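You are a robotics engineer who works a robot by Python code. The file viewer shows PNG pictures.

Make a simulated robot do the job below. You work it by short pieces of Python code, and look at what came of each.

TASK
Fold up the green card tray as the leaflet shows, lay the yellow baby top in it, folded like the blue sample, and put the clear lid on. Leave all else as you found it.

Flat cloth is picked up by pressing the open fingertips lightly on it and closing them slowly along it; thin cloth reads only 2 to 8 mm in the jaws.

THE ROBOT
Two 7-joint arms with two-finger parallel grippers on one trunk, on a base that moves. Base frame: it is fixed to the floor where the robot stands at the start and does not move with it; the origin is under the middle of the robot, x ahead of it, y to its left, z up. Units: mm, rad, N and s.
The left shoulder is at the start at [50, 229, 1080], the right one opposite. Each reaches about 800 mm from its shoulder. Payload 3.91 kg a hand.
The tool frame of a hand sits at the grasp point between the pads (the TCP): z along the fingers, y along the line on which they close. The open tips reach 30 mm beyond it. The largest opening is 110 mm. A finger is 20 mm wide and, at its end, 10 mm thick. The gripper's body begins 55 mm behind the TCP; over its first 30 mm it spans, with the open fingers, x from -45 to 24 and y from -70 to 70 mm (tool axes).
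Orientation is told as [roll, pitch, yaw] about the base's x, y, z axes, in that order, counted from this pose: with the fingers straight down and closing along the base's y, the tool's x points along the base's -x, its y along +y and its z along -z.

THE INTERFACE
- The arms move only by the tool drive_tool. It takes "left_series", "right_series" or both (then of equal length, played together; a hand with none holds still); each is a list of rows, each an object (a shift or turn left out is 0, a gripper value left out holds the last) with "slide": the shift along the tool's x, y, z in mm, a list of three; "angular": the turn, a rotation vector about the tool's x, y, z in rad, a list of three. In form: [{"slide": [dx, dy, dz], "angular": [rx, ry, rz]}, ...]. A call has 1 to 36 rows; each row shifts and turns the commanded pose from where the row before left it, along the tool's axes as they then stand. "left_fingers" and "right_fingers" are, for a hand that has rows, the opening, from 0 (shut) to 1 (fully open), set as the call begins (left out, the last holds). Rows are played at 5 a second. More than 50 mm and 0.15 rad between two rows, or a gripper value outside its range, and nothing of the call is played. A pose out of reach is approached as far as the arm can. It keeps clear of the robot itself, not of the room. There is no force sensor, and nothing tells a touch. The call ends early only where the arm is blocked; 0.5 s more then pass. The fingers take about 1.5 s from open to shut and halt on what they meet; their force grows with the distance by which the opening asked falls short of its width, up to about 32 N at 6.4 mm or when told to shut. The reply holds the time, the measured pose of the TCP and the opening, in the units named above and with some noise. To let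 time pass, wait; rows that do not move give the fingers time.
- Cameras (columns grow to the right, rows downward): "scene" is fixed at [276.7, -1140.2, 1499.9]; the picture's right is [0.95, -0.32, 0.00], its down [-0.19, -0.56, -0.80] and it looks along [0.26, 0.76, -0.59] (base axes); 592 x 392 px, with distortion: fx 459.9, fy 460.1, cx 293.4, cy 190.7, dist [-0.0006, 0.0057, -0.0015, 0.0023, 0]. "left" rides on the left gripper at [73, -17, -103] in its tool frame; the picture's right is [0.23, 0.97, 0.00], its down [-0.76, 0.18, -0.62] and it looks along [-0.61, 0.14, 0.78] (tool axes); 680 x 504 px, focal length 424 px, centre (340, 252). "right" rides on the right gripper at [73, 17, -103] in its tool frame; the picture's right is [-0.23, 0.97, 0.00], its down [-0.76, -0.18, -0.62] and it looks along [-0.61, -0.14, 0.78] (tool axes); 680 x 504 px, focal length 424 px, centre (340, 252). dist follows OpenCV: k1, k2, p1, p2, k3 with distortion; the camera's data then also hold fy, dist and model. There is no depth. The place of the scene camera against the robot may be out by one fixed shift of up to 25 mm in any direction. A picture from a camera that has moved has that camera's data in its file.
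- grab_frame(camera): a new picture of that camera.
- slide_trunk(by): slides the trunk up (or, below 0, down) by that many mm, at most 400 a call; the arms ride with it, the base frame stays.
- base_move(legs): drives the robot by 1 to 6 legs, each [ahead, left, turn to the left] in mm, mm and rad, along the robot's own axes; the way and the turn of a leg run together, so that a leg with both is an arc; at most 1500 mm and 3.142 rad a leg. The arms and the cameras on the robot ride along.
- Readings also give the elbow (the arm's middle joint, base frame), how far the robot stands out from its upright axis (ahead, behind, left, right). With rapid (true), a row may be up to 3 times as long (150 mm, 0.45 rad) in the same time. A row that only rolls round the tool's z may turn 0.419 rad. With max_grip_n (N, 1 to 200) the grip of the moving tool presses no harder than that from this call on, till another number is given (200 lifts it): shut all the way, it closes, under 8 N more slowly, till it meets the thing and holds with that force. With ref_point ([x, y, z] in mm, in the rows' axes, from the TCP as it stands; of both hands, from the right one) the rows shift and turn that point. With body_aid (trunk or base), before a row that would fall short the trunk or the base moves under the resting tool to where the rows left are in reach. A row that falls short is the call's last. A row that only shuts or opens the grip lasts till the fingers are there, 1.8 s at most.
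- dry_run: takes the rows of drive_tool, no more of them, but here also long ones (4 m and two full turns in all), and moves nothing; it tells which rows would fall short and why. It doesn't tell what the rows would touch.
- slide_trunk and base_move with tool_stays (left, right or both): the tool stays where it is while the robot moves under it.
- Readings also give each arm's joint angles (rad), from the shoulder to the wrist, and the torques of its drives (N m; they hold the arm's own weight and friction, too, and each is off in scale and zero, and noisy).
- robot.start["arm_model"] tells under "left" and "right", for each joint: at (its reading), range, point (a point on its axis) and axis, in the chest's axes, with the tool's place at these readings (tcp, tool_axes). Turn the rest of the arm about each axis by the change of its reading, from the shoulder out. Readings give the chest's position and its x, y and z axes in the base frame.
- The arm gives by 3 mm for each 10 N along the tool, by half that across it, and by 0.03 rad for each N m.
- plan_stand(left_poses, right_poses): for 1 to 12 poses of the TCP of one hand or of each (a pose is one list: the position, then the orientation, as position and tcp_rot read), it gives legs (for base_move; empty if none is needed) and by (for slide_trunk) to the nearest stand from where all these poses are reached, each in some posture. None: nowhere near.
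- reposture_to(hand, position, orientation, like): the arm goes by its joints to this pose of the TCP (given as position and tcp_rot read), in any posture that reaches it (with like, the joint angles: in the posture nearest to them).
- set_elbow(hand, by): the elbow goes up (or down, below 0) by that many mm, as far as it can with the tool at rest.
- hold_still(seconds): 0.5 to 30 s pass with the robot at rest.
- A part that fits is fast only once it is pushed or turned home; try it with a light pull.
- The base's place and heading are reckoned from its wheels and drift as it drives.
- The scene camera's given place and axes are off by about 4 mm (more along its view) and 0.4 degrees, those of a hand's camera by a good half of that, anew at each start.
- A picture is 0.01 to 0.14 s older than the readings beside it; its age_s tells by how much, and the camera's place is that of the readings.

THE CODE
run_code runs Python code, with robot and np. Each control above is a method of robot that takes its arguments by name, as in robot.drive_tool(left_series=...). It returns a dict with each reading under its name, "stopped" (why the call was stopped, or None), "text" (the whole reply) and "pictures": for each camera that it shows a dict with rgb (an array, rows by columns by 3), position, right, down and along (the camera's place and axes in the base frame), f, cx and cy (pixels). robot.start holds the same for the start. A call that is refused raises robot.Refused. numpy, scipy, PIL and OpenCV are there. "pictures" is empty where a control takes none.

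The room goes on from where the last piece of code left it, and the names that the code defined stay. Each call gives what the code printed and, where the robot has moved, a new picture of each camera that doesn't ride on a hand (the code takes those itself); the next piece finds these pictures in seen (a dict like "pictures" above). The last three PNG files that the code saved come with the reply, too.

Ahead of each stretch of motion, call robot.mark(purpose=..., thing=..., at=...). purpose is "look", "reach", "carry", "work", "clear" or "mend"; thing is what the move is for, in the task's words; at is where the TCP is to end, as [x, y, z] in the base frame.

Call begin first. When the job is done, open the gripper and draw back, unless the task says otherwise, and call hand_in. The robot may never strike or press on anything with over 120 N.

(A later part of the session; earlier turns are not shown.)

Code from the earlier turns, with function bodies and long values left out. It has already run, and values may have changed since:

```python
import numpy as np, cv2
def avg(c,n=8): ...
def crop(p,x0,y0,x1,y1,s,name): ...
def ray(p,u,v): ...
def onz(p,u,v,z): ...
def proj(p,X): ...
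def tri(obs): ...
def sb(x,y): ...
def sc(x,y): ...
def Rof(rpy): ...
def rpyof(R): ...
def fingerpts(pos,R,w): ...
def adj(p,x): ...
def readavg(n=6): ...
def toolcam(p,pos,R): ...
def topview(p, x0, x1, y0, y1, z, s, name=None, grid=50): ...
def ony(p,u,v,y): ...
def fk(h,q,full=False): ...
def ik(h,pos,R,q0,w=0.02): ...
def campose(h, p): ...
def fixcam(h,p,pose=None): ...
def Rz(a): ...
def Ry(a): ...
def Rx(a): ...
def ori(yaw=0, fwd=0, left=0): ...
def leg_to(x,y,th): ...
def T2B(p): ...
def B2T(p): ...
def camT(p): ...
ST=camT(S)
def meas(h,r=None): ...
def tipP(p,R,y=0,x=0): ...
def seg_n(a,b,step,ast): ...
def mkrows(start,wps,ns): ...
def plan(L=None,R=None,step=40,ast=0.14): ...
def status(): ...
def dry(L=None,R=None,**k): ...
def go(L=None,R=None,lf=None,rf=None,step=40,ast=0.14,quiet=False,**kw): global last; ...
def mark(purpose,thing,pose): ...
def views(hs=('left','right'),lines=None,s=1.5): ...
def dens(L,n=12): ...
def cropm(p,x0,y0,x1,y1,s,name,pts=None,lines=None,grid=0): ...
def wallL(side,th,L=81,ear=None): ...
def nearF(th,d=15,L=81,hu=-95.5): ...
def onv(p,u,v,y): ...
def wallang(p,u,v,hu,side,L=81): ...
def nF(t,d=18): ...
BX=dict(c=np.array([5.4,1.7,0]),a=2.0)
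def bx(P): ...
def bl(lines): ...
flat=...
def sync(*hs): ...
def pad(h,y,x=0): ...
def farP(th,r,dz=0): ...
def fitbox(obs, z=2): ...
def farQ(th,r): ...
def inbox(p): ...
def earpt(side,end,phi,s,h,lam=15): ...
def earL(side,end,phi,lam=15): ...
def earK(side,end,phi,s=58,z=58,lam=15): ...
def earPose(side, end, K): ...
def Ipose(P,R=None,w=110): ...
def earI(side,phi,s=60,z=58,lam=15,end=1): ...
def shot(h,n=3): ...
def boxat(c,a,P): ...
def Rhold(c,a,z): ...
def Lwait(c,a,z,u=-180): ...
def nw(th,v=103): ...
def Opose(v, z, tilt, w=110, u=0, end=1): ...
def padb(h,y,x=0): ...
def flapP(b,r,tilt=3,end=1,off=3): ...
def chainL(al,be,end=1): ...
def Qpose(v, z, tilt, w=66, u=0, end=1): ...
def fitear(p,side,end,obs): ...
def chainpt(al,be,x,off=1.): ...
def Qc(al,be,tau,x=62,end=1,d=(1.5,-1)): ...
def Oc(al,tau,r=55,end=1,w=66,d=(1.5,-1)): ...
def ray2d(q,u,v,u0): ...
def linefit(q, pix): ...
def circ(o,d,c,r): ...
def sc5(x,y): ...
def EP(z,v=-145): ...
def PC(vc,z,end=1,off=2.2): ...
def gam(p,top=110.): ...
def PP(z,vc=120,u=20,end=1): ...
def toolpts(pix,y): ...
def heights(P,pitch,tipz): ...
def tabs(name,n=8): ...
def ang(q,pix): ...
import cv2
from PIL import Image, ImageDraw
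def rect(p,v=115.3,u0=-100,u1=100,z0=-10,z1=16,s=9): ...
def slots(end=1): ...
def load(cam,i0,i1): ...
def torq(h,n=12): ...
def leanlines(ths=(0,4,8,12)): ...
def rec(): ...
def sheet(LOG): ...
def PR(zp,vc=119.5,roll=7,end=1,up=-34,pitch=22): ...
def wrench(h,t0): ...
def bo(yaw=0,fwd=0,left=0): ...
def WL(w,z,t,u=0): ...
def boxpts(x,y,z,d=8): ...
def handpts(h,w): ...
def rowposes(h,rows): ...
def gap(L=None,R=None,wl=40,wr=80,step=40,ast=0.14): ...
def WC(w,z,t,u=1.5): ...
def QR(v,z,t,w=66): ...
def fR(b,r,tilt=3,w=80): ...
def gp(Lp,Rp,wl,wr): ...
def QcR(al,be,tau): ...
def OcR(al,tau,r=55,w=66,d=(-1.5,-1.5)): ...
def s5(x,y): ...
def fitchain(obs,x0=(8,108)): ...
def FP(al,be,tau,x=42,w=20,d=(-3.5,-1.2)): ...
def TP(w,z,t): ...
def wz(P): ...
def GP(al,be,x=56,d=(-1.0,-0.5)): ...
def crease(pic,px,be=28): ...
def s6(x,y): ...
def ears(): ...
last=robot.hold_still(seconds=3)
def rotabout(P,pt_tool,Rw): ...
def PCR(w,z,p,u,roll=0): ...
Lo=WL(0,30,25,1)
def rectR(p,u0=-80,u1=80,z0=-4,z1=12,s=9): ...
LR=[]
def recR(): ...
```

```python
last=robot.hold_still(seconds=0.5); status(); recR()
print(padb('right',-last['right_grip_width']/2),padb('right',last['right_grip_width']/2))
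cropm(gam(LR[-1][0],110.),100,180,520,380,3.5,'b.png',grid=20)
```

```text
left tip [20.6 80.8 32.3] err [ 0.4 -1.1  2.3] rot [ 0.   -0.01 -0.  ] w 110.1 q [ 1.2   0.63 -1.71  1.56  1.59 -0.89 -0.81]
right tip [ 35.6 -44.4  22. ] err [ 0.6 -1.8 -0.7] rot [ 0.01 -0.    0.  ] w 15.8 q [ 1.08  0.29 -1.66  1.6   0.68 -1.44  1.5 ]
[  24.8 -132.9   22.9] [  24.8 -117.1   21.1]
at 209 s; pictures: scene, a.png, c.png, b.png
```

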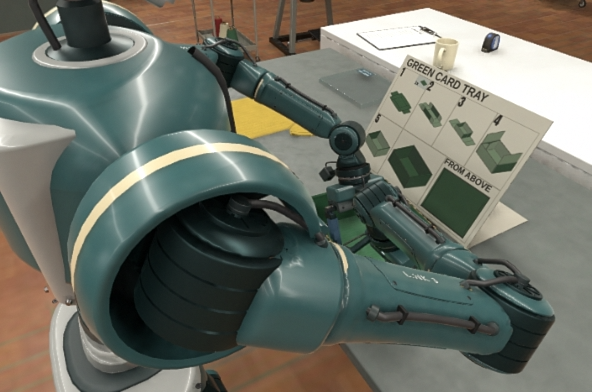

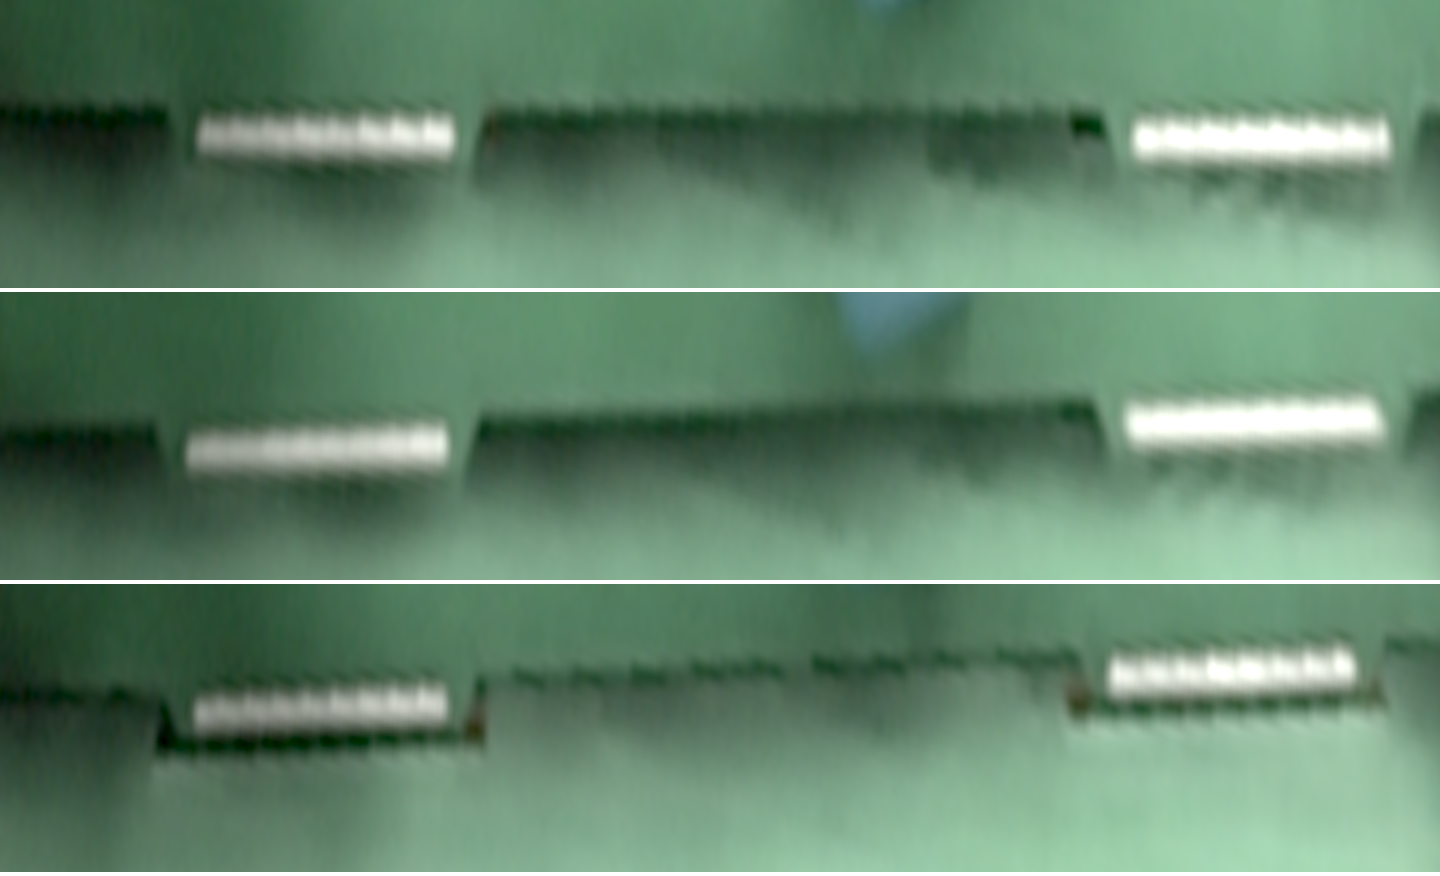

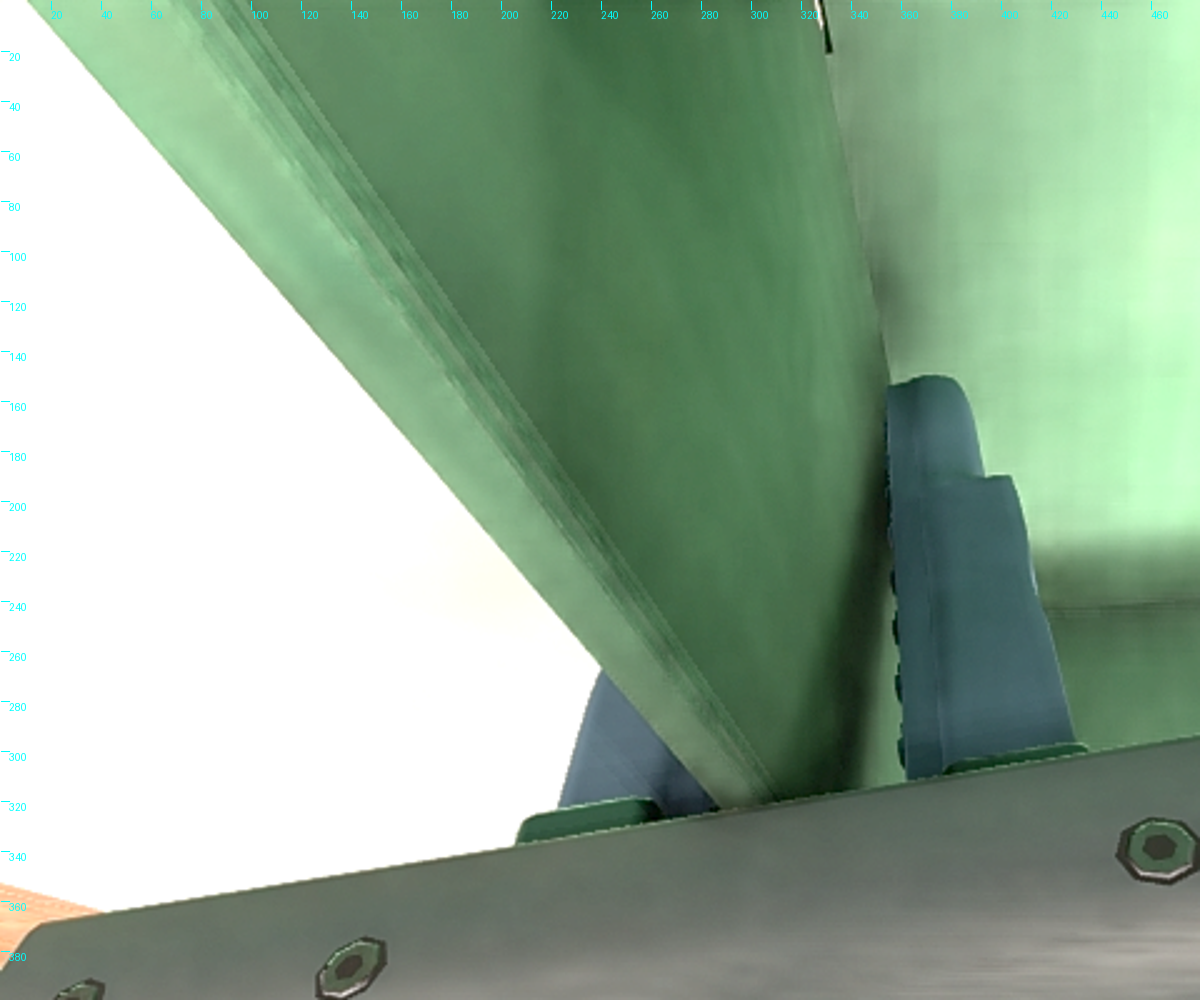

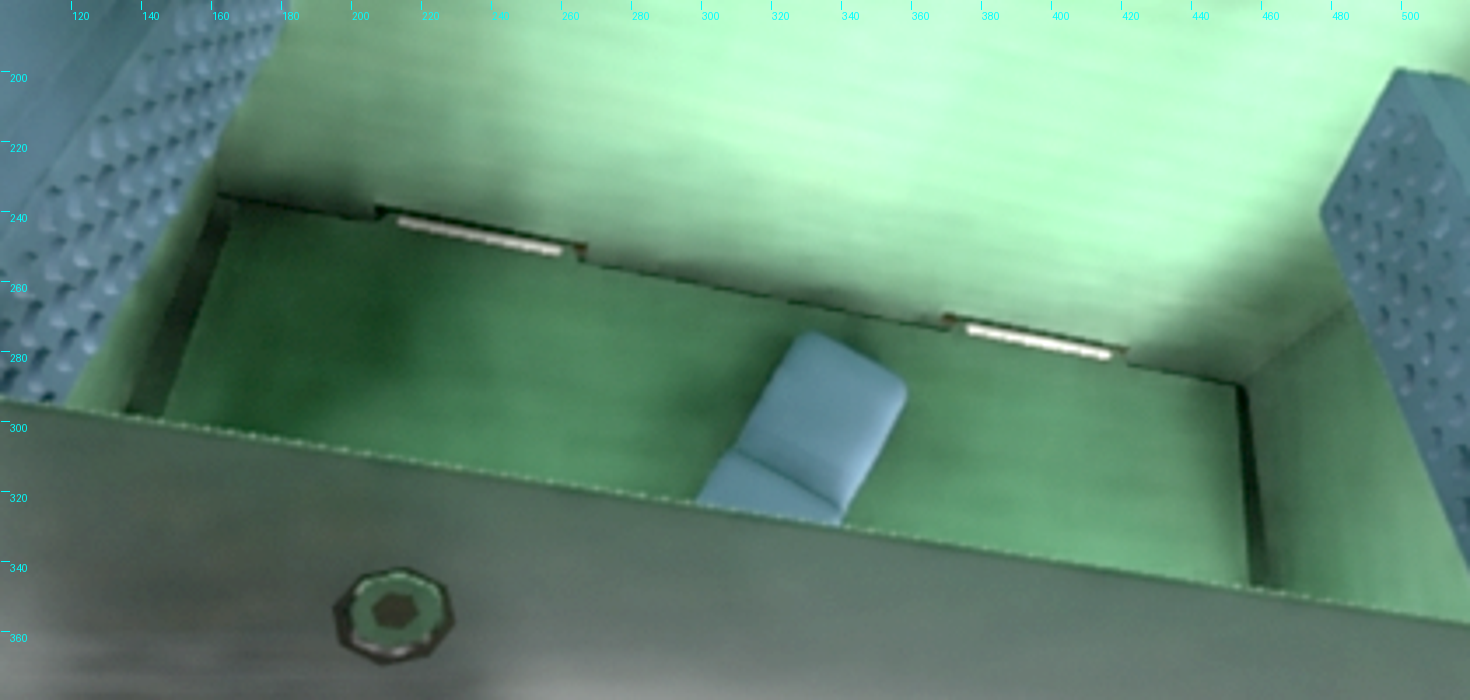

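```python
LR=LR[-1:]; T0R=np.array(last['right_joint torques'])
mark('work','right inner wall of the green card tray',PR(84,115,7,-1,up=-30))
go(R=[PR(73,115,7,-1,up=-30)],step=7); print(wrench('right',T0R)); recR()
go(R=[PR(63,115,7,-1,up=-30)],step=5); print(wrench('right',T0R)); recR()
```

```text
3 rows t 211.0
left tip [19.3 80.6 32. ] err [-0.9 -1.4  2.1] rot [ 0.01 -0.01 -0.  ] w 110.1 q [ 1.2   0.63 -1.71  1.55  1.59 -0.89 -0.81]
right tip [ 34.4 -41.6  14.3] err [-0.2 -0.  10.9] rot [ 0.05  0.01 -0.01] w 12.9 q [ 1.07  0.3  -1.66  1.58  0.7  -1.39  1.5 ]
[ 1.2  0.2 18.8]
2 rows t 211.7
left tip [18.2 81.3 32.6] err [-2.1 -0.6  2.6] rot [ 0.   -0.01 -0.  ] w 110.1 q [ 1.2   0.63 -1.71  1.55  1.59 -0.88 -0.81]
right tip [ 33.5 -41.   11. ] err [-1.1  1.  17.6] rot [0.03 0.01 0.01] w 15.7 q [ 1.06  0.29 -1.66  1.56  0.7  -1.4   1.48]
[-2.3 -6.4 36. ]
at 212 s; pictures: scene, a.png, c.png
```

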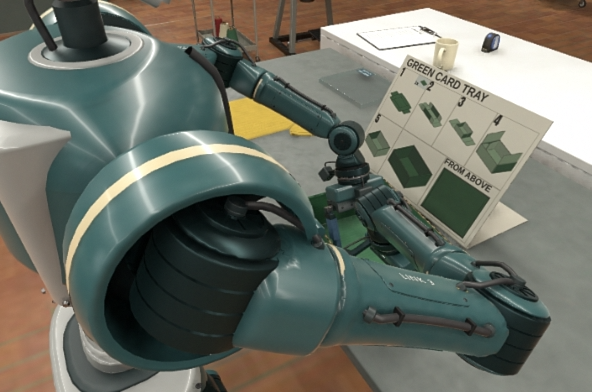

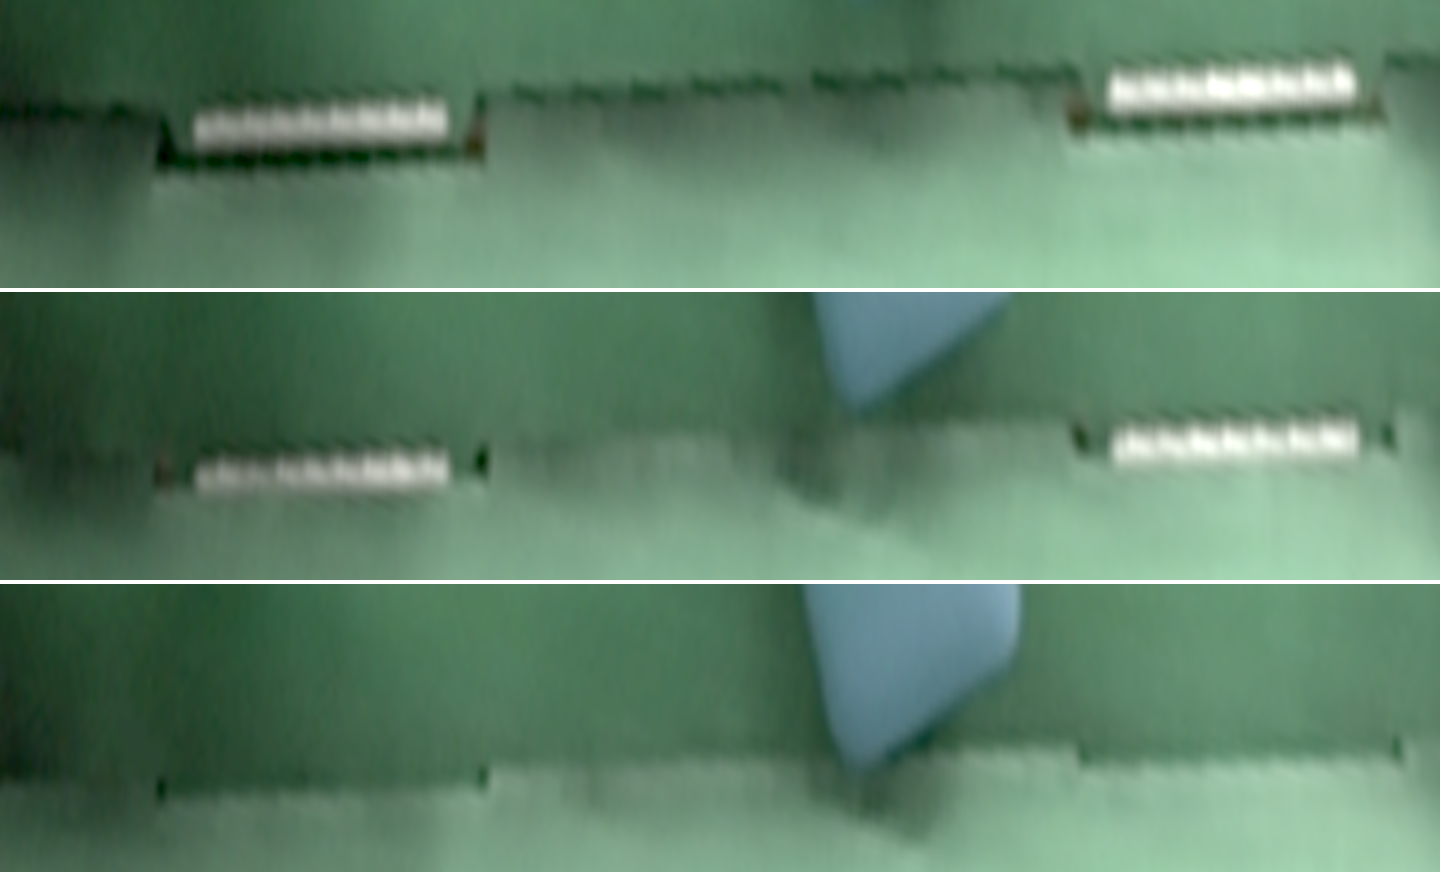

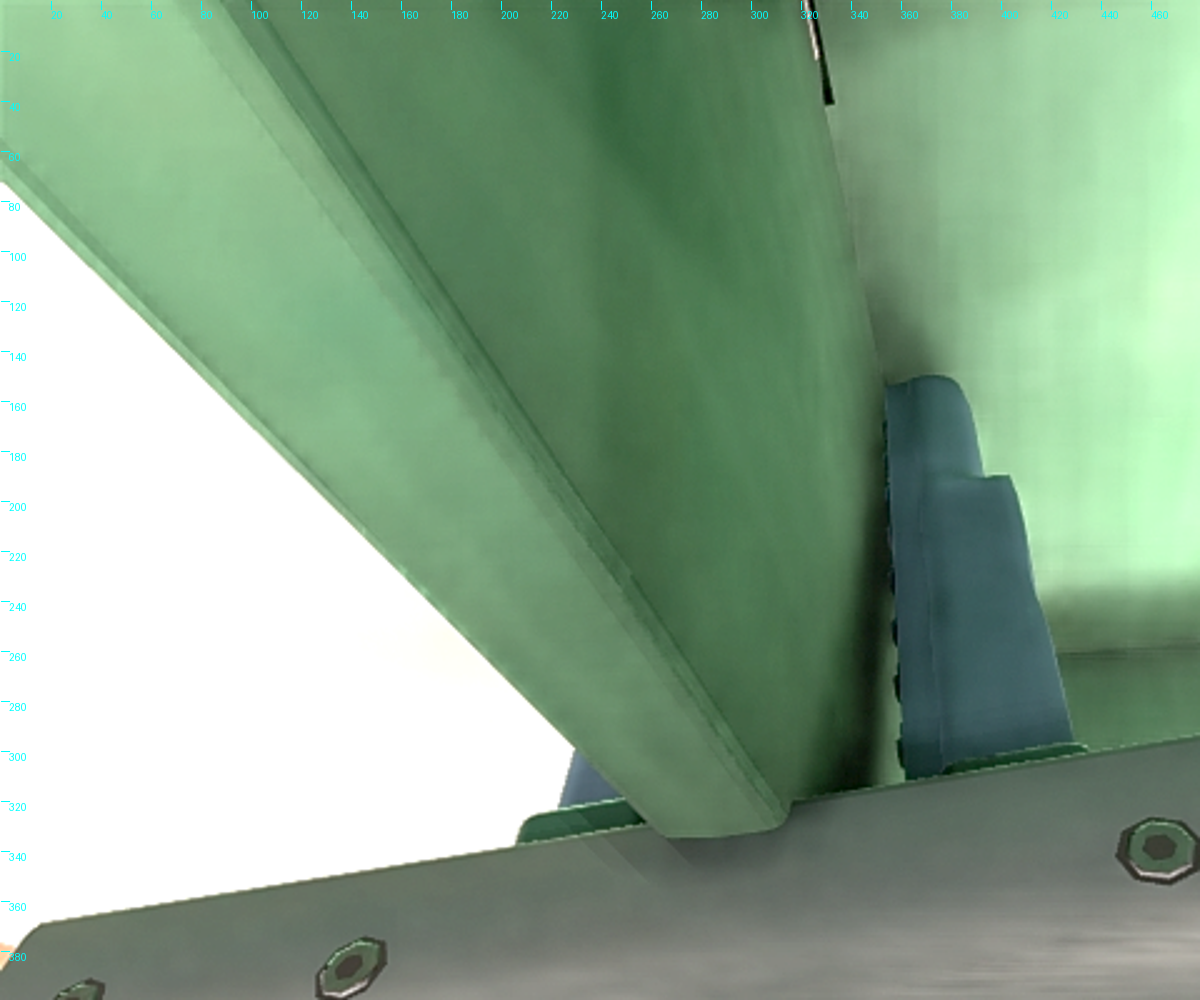

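```python
LR=LR[-1:]
mark('clear','right inner wall of the green card tray',PR(175,112,3,-1,up=-30))
go(R=[PR(85,115,7,-1,up=-30)],step=12,quiet=True)
go(R=[PR(88,115,6,-1,up=-30),PR(125,114,5,-1,up=-30),PR(185,114,2,-1,up=-30)],rf=45,step=30); recR()
cropm(gam(LR[-1][0],110.),100,180,520,380,3.5,'b.png',grid=20)
cropm(gam(LR[-1][1],150.),0,0,680,504,1.6,'c.png',grid=50)
```

```text
5 rows t 214.6
left tip [19.1 80.1 31.7] err [-1.2 -1.8  1.7] rot [ 0.   -0.01 -0.  ] w 110.1 q [ 1.2   0.64 -1.71  1.56  1.59 -0.89 -0.81]
right tip [ 31.7 -36.9 112.1] err [-3.7 -0.9 -3.1] rot [-0.  0. -0.] w 45.1 q [ 1.19  0.36 -1.54  1.8   0.82 -1.57  1.51]
at 215 s; pictures: scene, a.png, b.png, c.png
```

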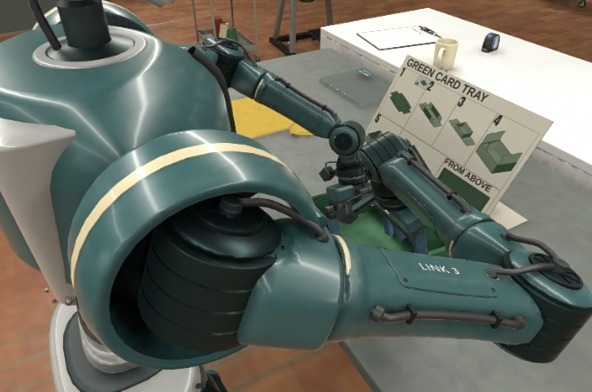

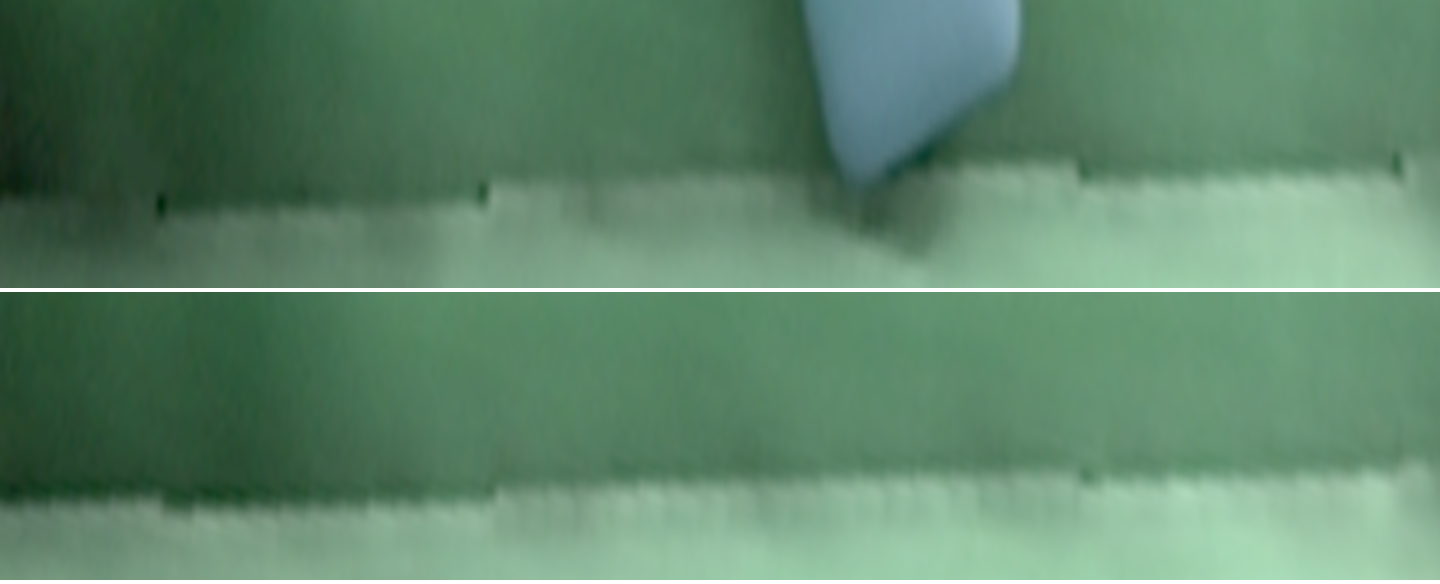

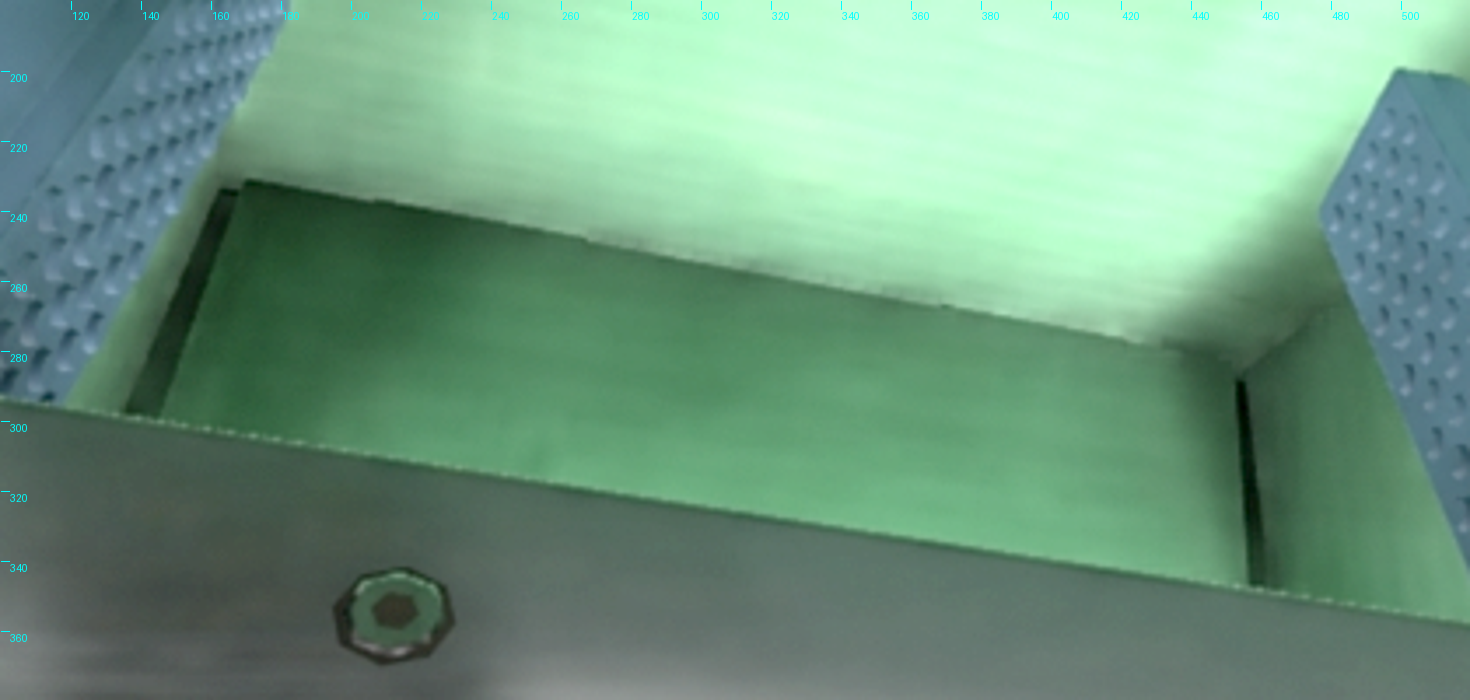

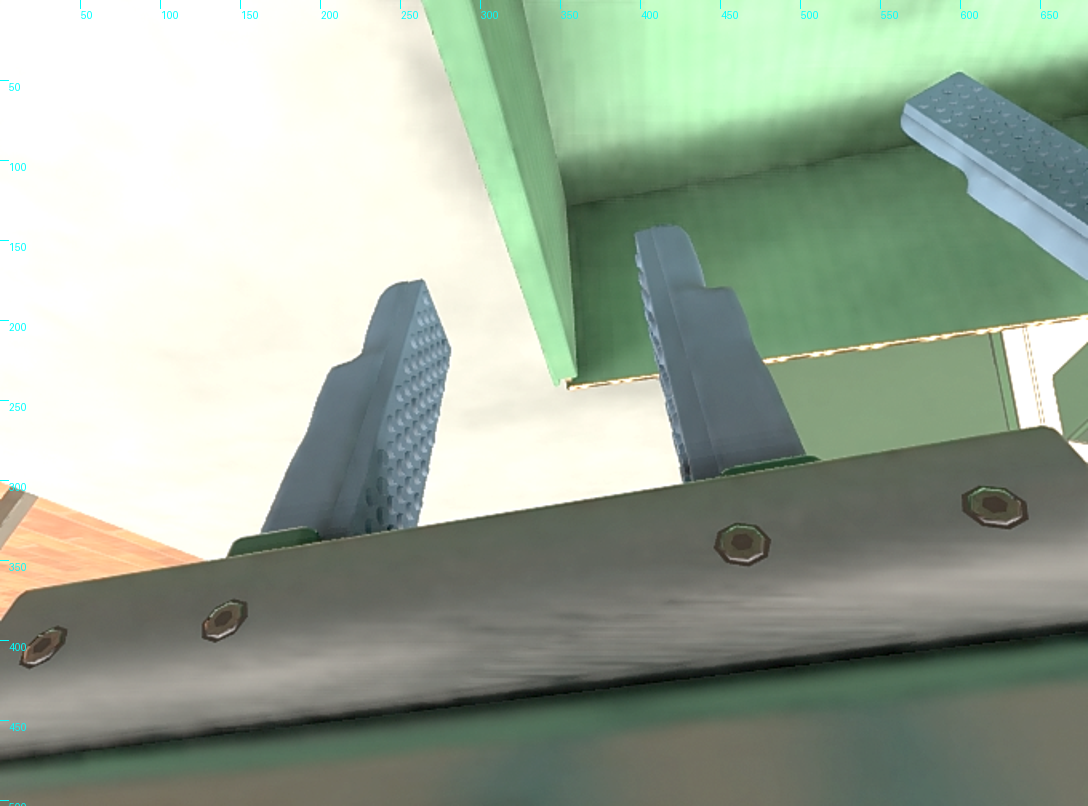

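```python
pl,pr=LR[-1]
fitbox([(pl,207,237,(-69.7,-114.3)),(pl,267,248.5,(-33.3,-114.3)),(pl,370,267,(33.3,-114.3)),(pl,424,277.5,(69.7,-114.3)),(pr,353,128,(97,-115)),(pr,560,93,(97,-5))])
print(onz(inbox(pr),560,93,2),onz(inbox(pr),353,128,2),onz(inbox(pl),122,0,2),onz(inbox(pl),193,140,2))
```

```text
box [27.66 83.43] -3.82 res [[-0.3, -0.3], [0.2, 1.2], [1.1, 2.2], [0.5, 4.0], [2.6, 5.3], [-4.0, -12.3]]
[100.18   7.58   2.  ] [  94.76 -120.46    2.  ] [-83.52  31.05   2.  ] [-68.89 -26.2    2.  ]
at 215 s; pictures: none, as the robot has not moved
```

```python
fitbox([(pl,207,237,(-69.7,-114.3)),(pl,267,248.5,(-33.3,-114.3)),(pl,370,267,(33.3,-114.3)),(pl,424,277.5,(69.7,-114.3)),(pr,353,128,(97,-115)),(pr,560,93,(97,12.8))])
print(onz(inbox(pr),560,93,2),onz(inbox(pr),353,128,2),onz(inbox(pl),80,20,2),onz(inbox(pl),130,140,2))
Lw=[WL(-5,110,20,1),tipP(bx([8,50,135]),bo(-55,8,-10)),tipP(bx([15,100,130]),bo(-18,18,0)),PR(175,116,4)]
Rw=[tipP(bx([20,-150,150]),bo(0,20,0))]
print(gap(Lw,Rw,110,45))
```

```text
box [30.53 81.26] -5.65 res [[-0.9, 0.0], [-0.5, 0.4], [0.2, -0.7], [-0.5, -0.1], [1.5, 0.3], [0.2, 0.1]]
[96.82 12.66  2.  ] [  95.5  -115.48    2.  ] [-102.09   19.28    2.  ] [-97.79 -35.87   2.  ]
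[49, 42, 42, 45, 46, 46, 48, 51, 57, 64, 72, 82, 92, 102, 112, 123]
at 215 s; pictures: none, as the robot has not moved
```

```python
print(gap(Lw,None,110,45))
mark('reach','left inner wall of the green card tray',Lw[-1])
go(L=Lw,lf=36)
pl=shot('left',8); cropm(gam(pl,150.),0,0,680,504,1.6,'a.png',grid=50,lines=slots(1)+bl(flat[:1])); cropm(gam(pl,130.),270,0,450,260,4.5,'b.png',grid=20)
```

```text
[47, 37, 34, 36, 34, 33, 33, 34, 36, 41, 47, 53, 61, 68, 76, 84]
16 rows t 218.3
left tip [ 62.2 197.3 107.3] err [-0.2 -2.3  2. ] rot [ 0.  0. -0.] w 36.1 q [ 1.37  0.82 -1.74  1.9   0.94 -1.2   1.13]
right tip [ 31.8 -37.  111.8] err [-3.6 -1.  -3.4] rot [-0.  0. -0.] w 45.1 q [ 1.19  0.36 -1.54  1.8   0.82 -1.57  1.51]
at 218 s; pictures: scene, a.png, b.png
```

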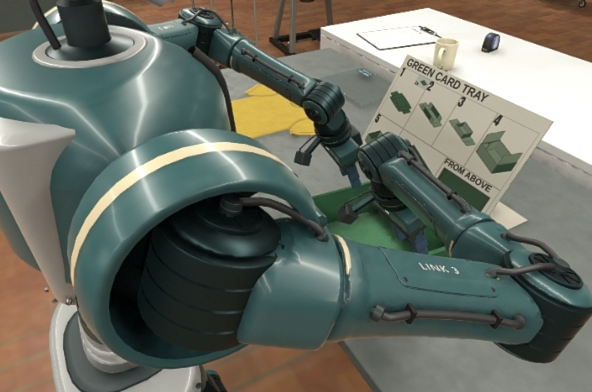

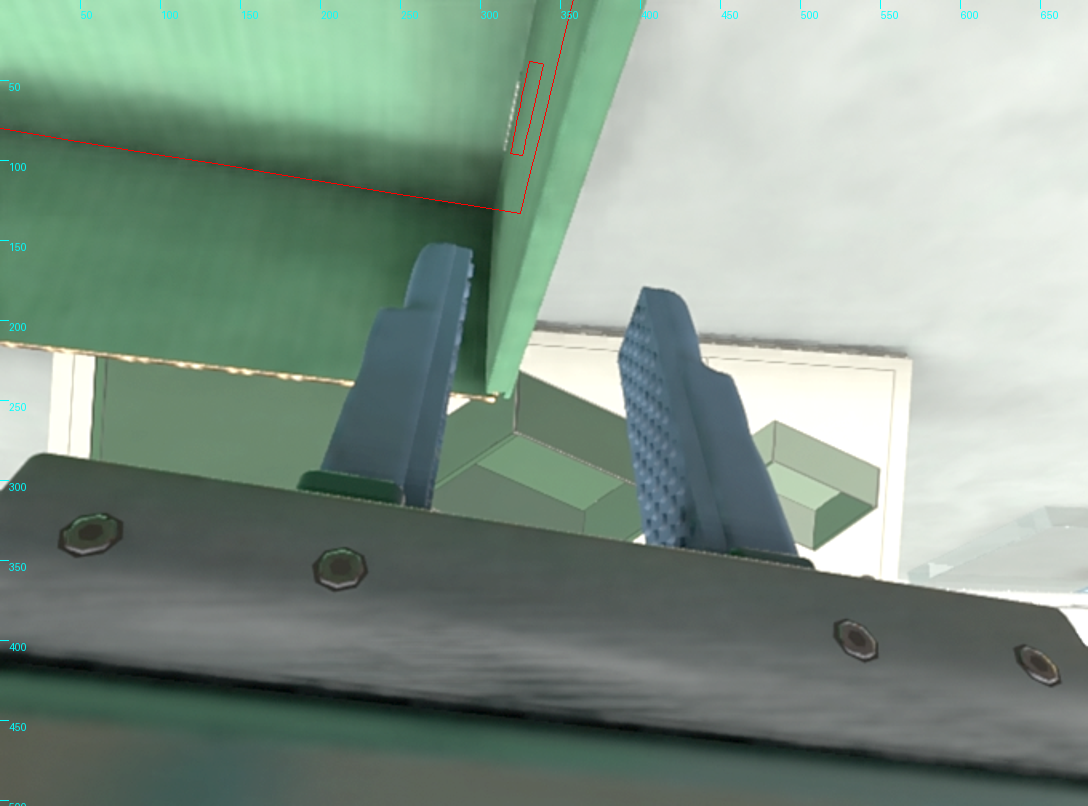

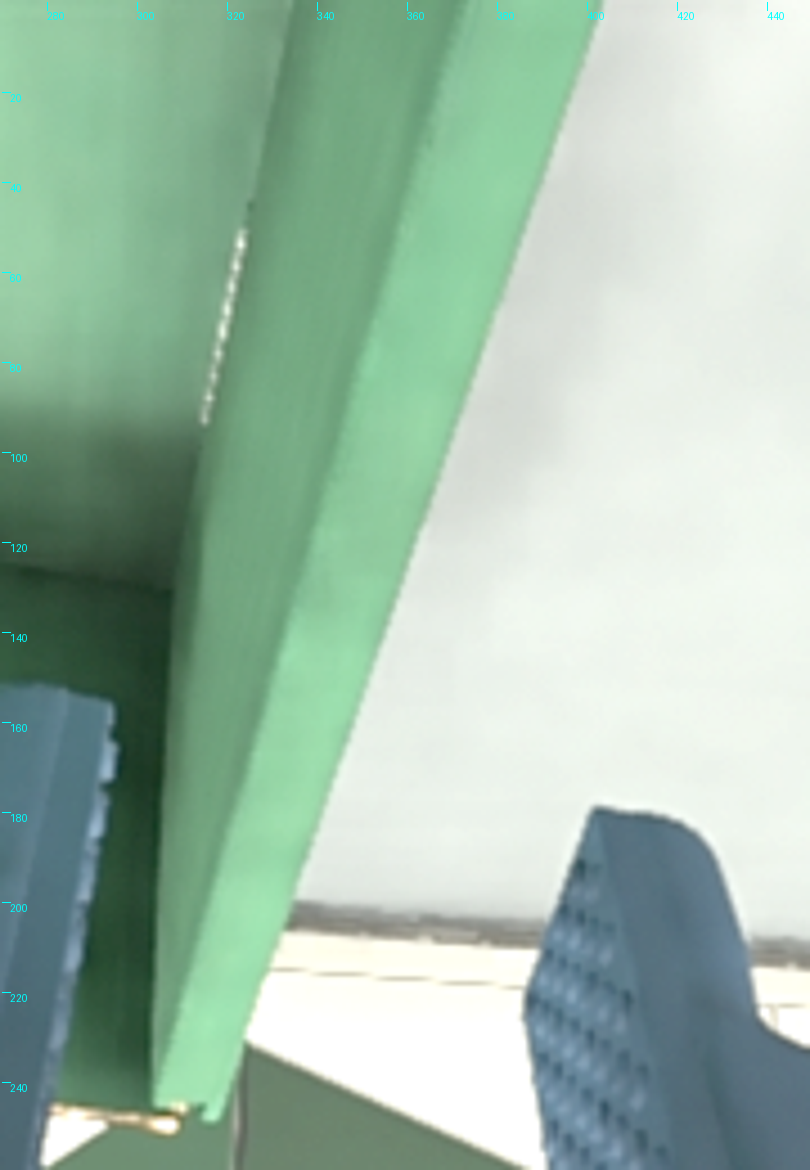

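```python
mark('work','left inner wall of the green card tray',PR(84,116.2,7,up=-30))
go(L=[PR(130,116,6,up=-30),PR(92,116.2,7,up=-30)],step=30,quiet=True)
go(L=[PR(92,116.2,7,up=-30)]*3,lf=15.5); T0=np.array(last['left_joint torques'])
PL=[shot('left',5)]
go(L=[PR(73,116.2,7,up=-30)],step=7); print(wrench('left',T0)); PL.append(shot('left',5))
go(L=[PR(63,116.2,7,up=-30)],step=5); print(wrench('left',T0)); PL.append(shot('left',5))
def sheetL(PL):
    B=[]
    for e in PL:
        im=np.vstack([e['rgb'][0:70,325:445],e['rgb'][290:370,325:445]]); B+=[cv2.resize(im,None,fx=4,fy=4,interpolation=cv2.INTER_CUBIC),np.full((600,4,3),255.)]
    Image.fromarray((255*np.clip(np.hstack(B)/120,0,1)**0.6).astype(np.uint8)).save('b.png')
sheetL(PL)
```

```text
3 rows t 220.7
left tip [ 65.8 201.8  23.5] err [-1.  -0.9  0.8] rot [-0.01 -0.   -0.  ] w 16.1 q [ 1.23  0.73 -1.82  1.74  0.78 -1.08  1.18]
right tip [ 31.8 -37.  111.7] err [-3.6 -1.  -3.5] rot [-0.  0. -0.] w 45.1 q [ 1.19  0.36 -1.54  1.8   0.82 -1.57  1.51]
3 rows t 221.7
left tip [ 67.2 202.4  15.5] err [ 0.5 -0.3 11.9] rot [-0.01  0.   -0.  ] w 16.8 q [ 1.21  0.72 -1.82  1.7   0.78 -1.06  1.17]
right tip [ 29.1 -35.4 112.3] err [-6.3  0.6 -2.9] rot [-0.   -0.   -0.01] w 45.1 q [ 1.19  0.36 -1.54  1.8   0.82 -1.57  1.51]
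[-1.9  5.3 22.7]
2 rows t 222.4
left tip [ 67.1 202.6  14. ] err [ 0.5 -0.1 20.4] rot [-0.01  0.01 -0.  ] w 16.8 q [ 1.21  0.71 -1.81  1.69  0.78 -1.06  1.16]
right tip [ 29.5 -36.9 113.8] err [-6.  -0.9 -1.4] rot [-0. -0. -0.] w 45.1 q [ 1.19  0.36 -1.54  1.8   0.82 -1.57  1.51]
[-3.2 11.1 38.9]
at 222 s; pictures: scene, b.png
```

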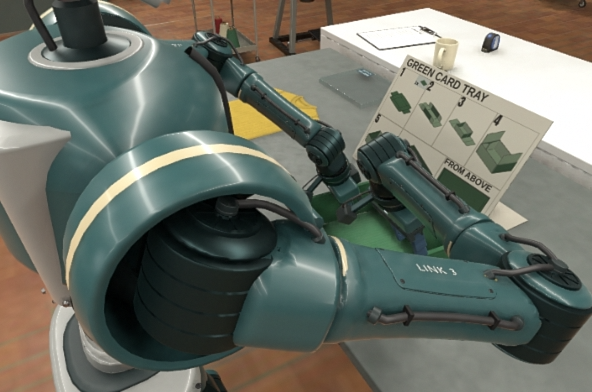

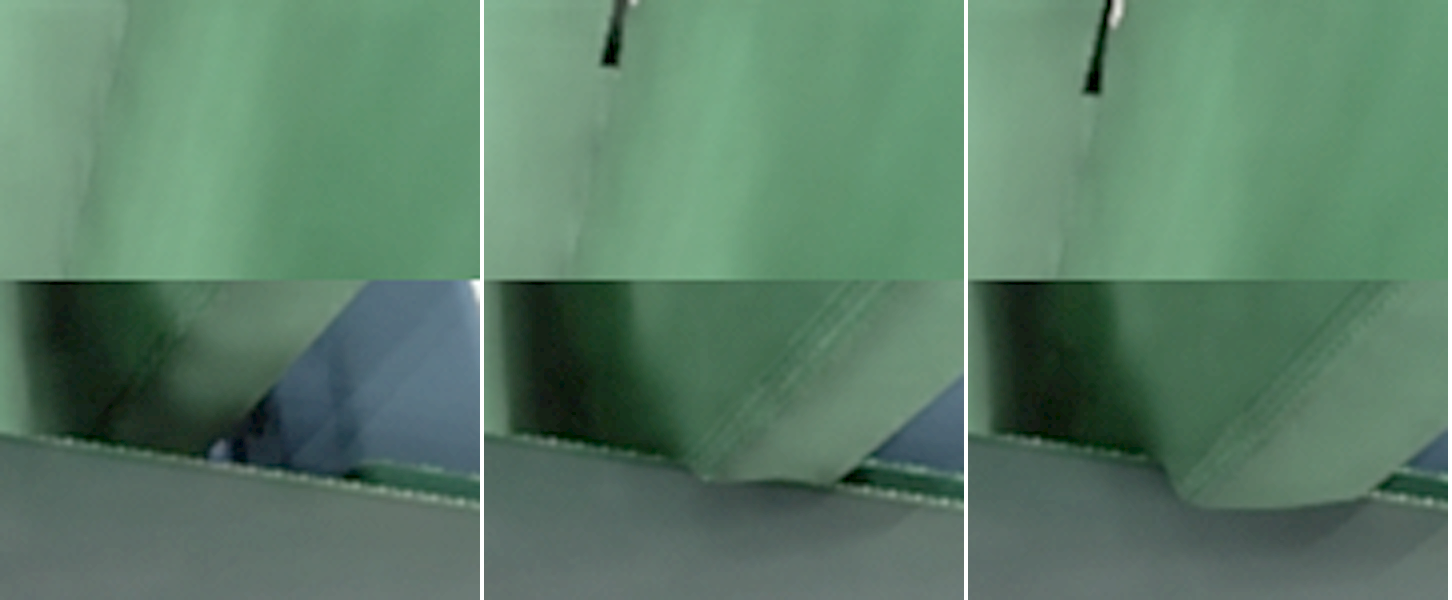

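```python
Ro=[tipP(bx([10,-75,115]),bo(40,12,12)),tipP(bx([2,-25,90]),bo(85,0,24)),tipP(bx([0,0,48]),bo(90,0,27))]
print(gap(None,Ro,16,110))
mark('look','left tabs of the green card tray',Ro[-1])
go(R=Ro,rf=110)
LOG=[]; rec(); sheet(LOG)
cropm(gam(LOG[-1]['pr'],150.),150,150,560,350,3.5,'c.png',grid=20)
```

```text
[83, 76, 71, 65, 61, 59, 58, 59, 59, 59, 57, 46, 43]
13 rows t 225.5
left tip [ 66.4 201.6  12.6] err [ 0.  -1.1 19.1] rot [-0.01  0.01 -0.  ] w 17.0 q [ 1.21  0.71 -1.82  1.69  0.79 -1.06  1.15]
right tip [23.5 80.1 45.8] err [-7.1 -1.2 -2.2] rot [ 0. -0. -0.] w 109.7 q [ 1.12  0.25 -1.58  1.4   1.31 -0.94 -0.34]
at 225 s; pictures: scene, a.png, b.png, c.png
```

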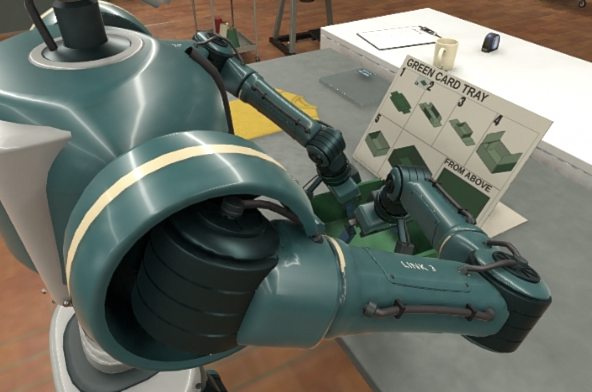

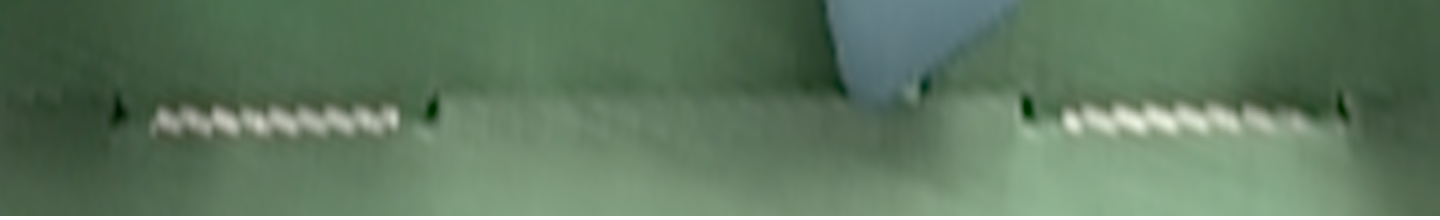

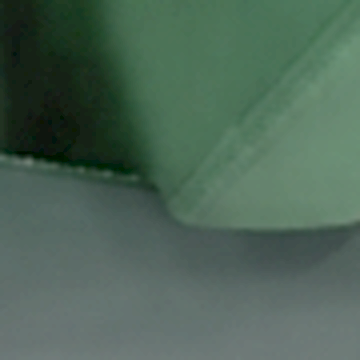

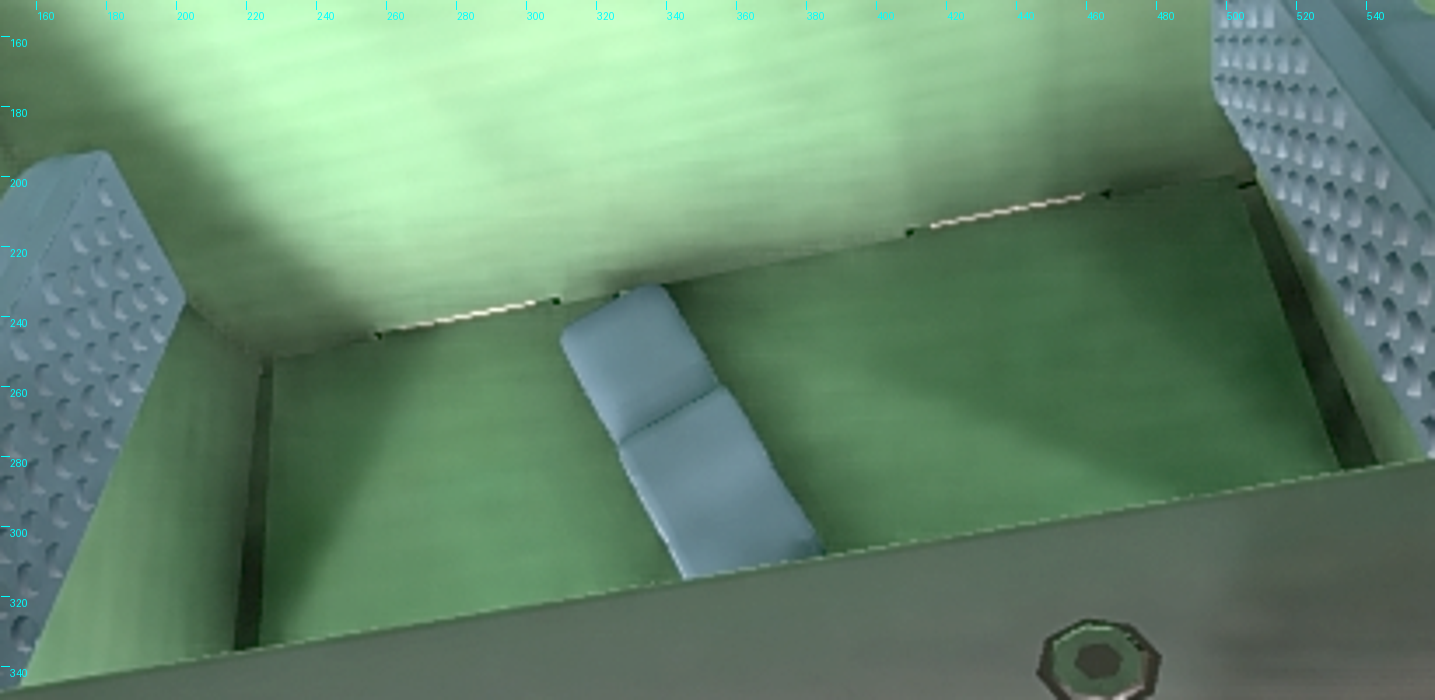

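```python
mark('work','left inner wall of the green card tray',PR(82,116.2,7,up=-30))
go(L=[PR(60.5,116.2,7,up=-30)]+[PR(60.5,116.2,7,up=-30)]*8,step=5); print(wrench('left',T0)); rec(); sheet(LOG)
```

```text
9 rows t 227.4
left tip [ 65.8 202.2  12.5] err [-0.6 -0.6 21.5] rot [-0.01  0.01 -0.  ] w 17.0 q [ 1.21  0.71 -1.81  1.68  0.79 -1.06  1.15]
right tip [26.2 80.4 46.8] err [-4.4 -0.8 -1.2] rot [ 0. -0. -0.] w 109.7 q [ 1.12  0.25 -1.58  1.4   1.31 -0.94 -0.34]
[-3.1  8.4 37.6]
at 227 s; pictures: scene, a.png, b.png
```

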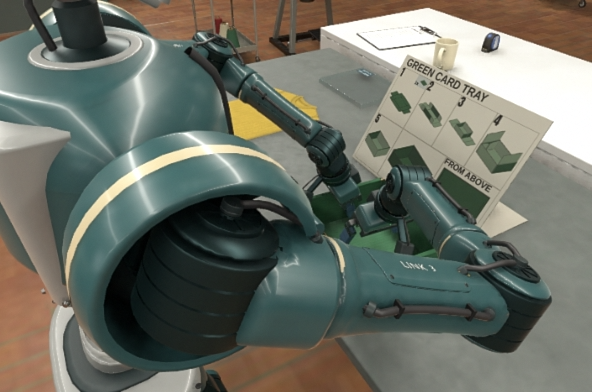

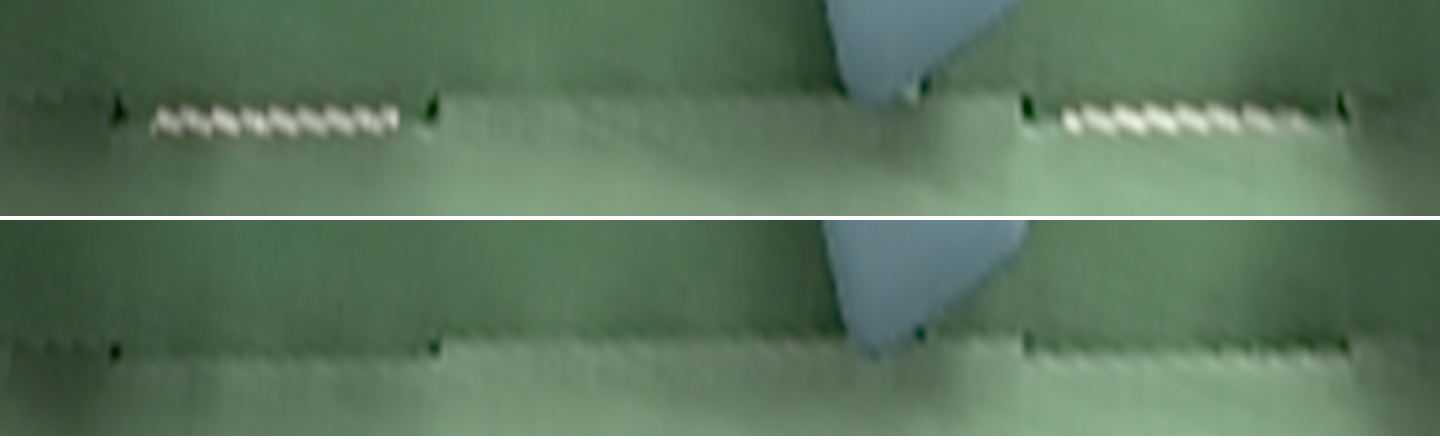

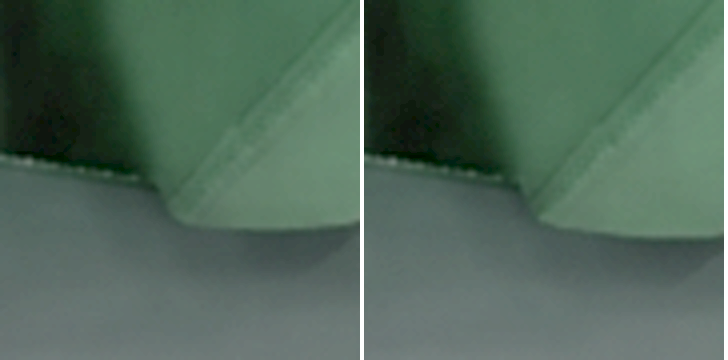

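```python
P2=PR(200,120,0,up=-30)
mark('clear','left inner wall of the green card tray',P2)
go(L=[PR(60.5,116.2,7,up=-30)]*3+[PR(85,116.2,7,up=-30)],step=12,quiet=True)
go(L=[PR(88,116.2,6,up=-30),PR(125,116,4,up=-30),P2],lf=45,step=35)
LOG=LOG[-1:]; rec(); sheet(LOG)
cropm(gam(LOG[-1]['pr'],150.),150,150,560,350,3.5,'b.png',grid=20)
cropm(ST,0,0,592,392,3,'c.png',grid=50)
```

```text
6 rows t 231.1
left tip [ 63.2 196.9 131.2] err [-3.2 -1.4  1. ] rot [-0. -0. -0.] w 44.6 q [ 1.41  0.87 -1.71  1.93  1.03 -1.16  1.09]
right tip [27.2 81.  46. ] err [-3.3 -0.2 -2. ] rot [-0.  0. -0.] w 109.7 q [ 1.12  0.25 -1.58  1.4   1.31 -0.94 -0.34]
at 231 s; pictures: scene, a.png, b.png, c.png
```

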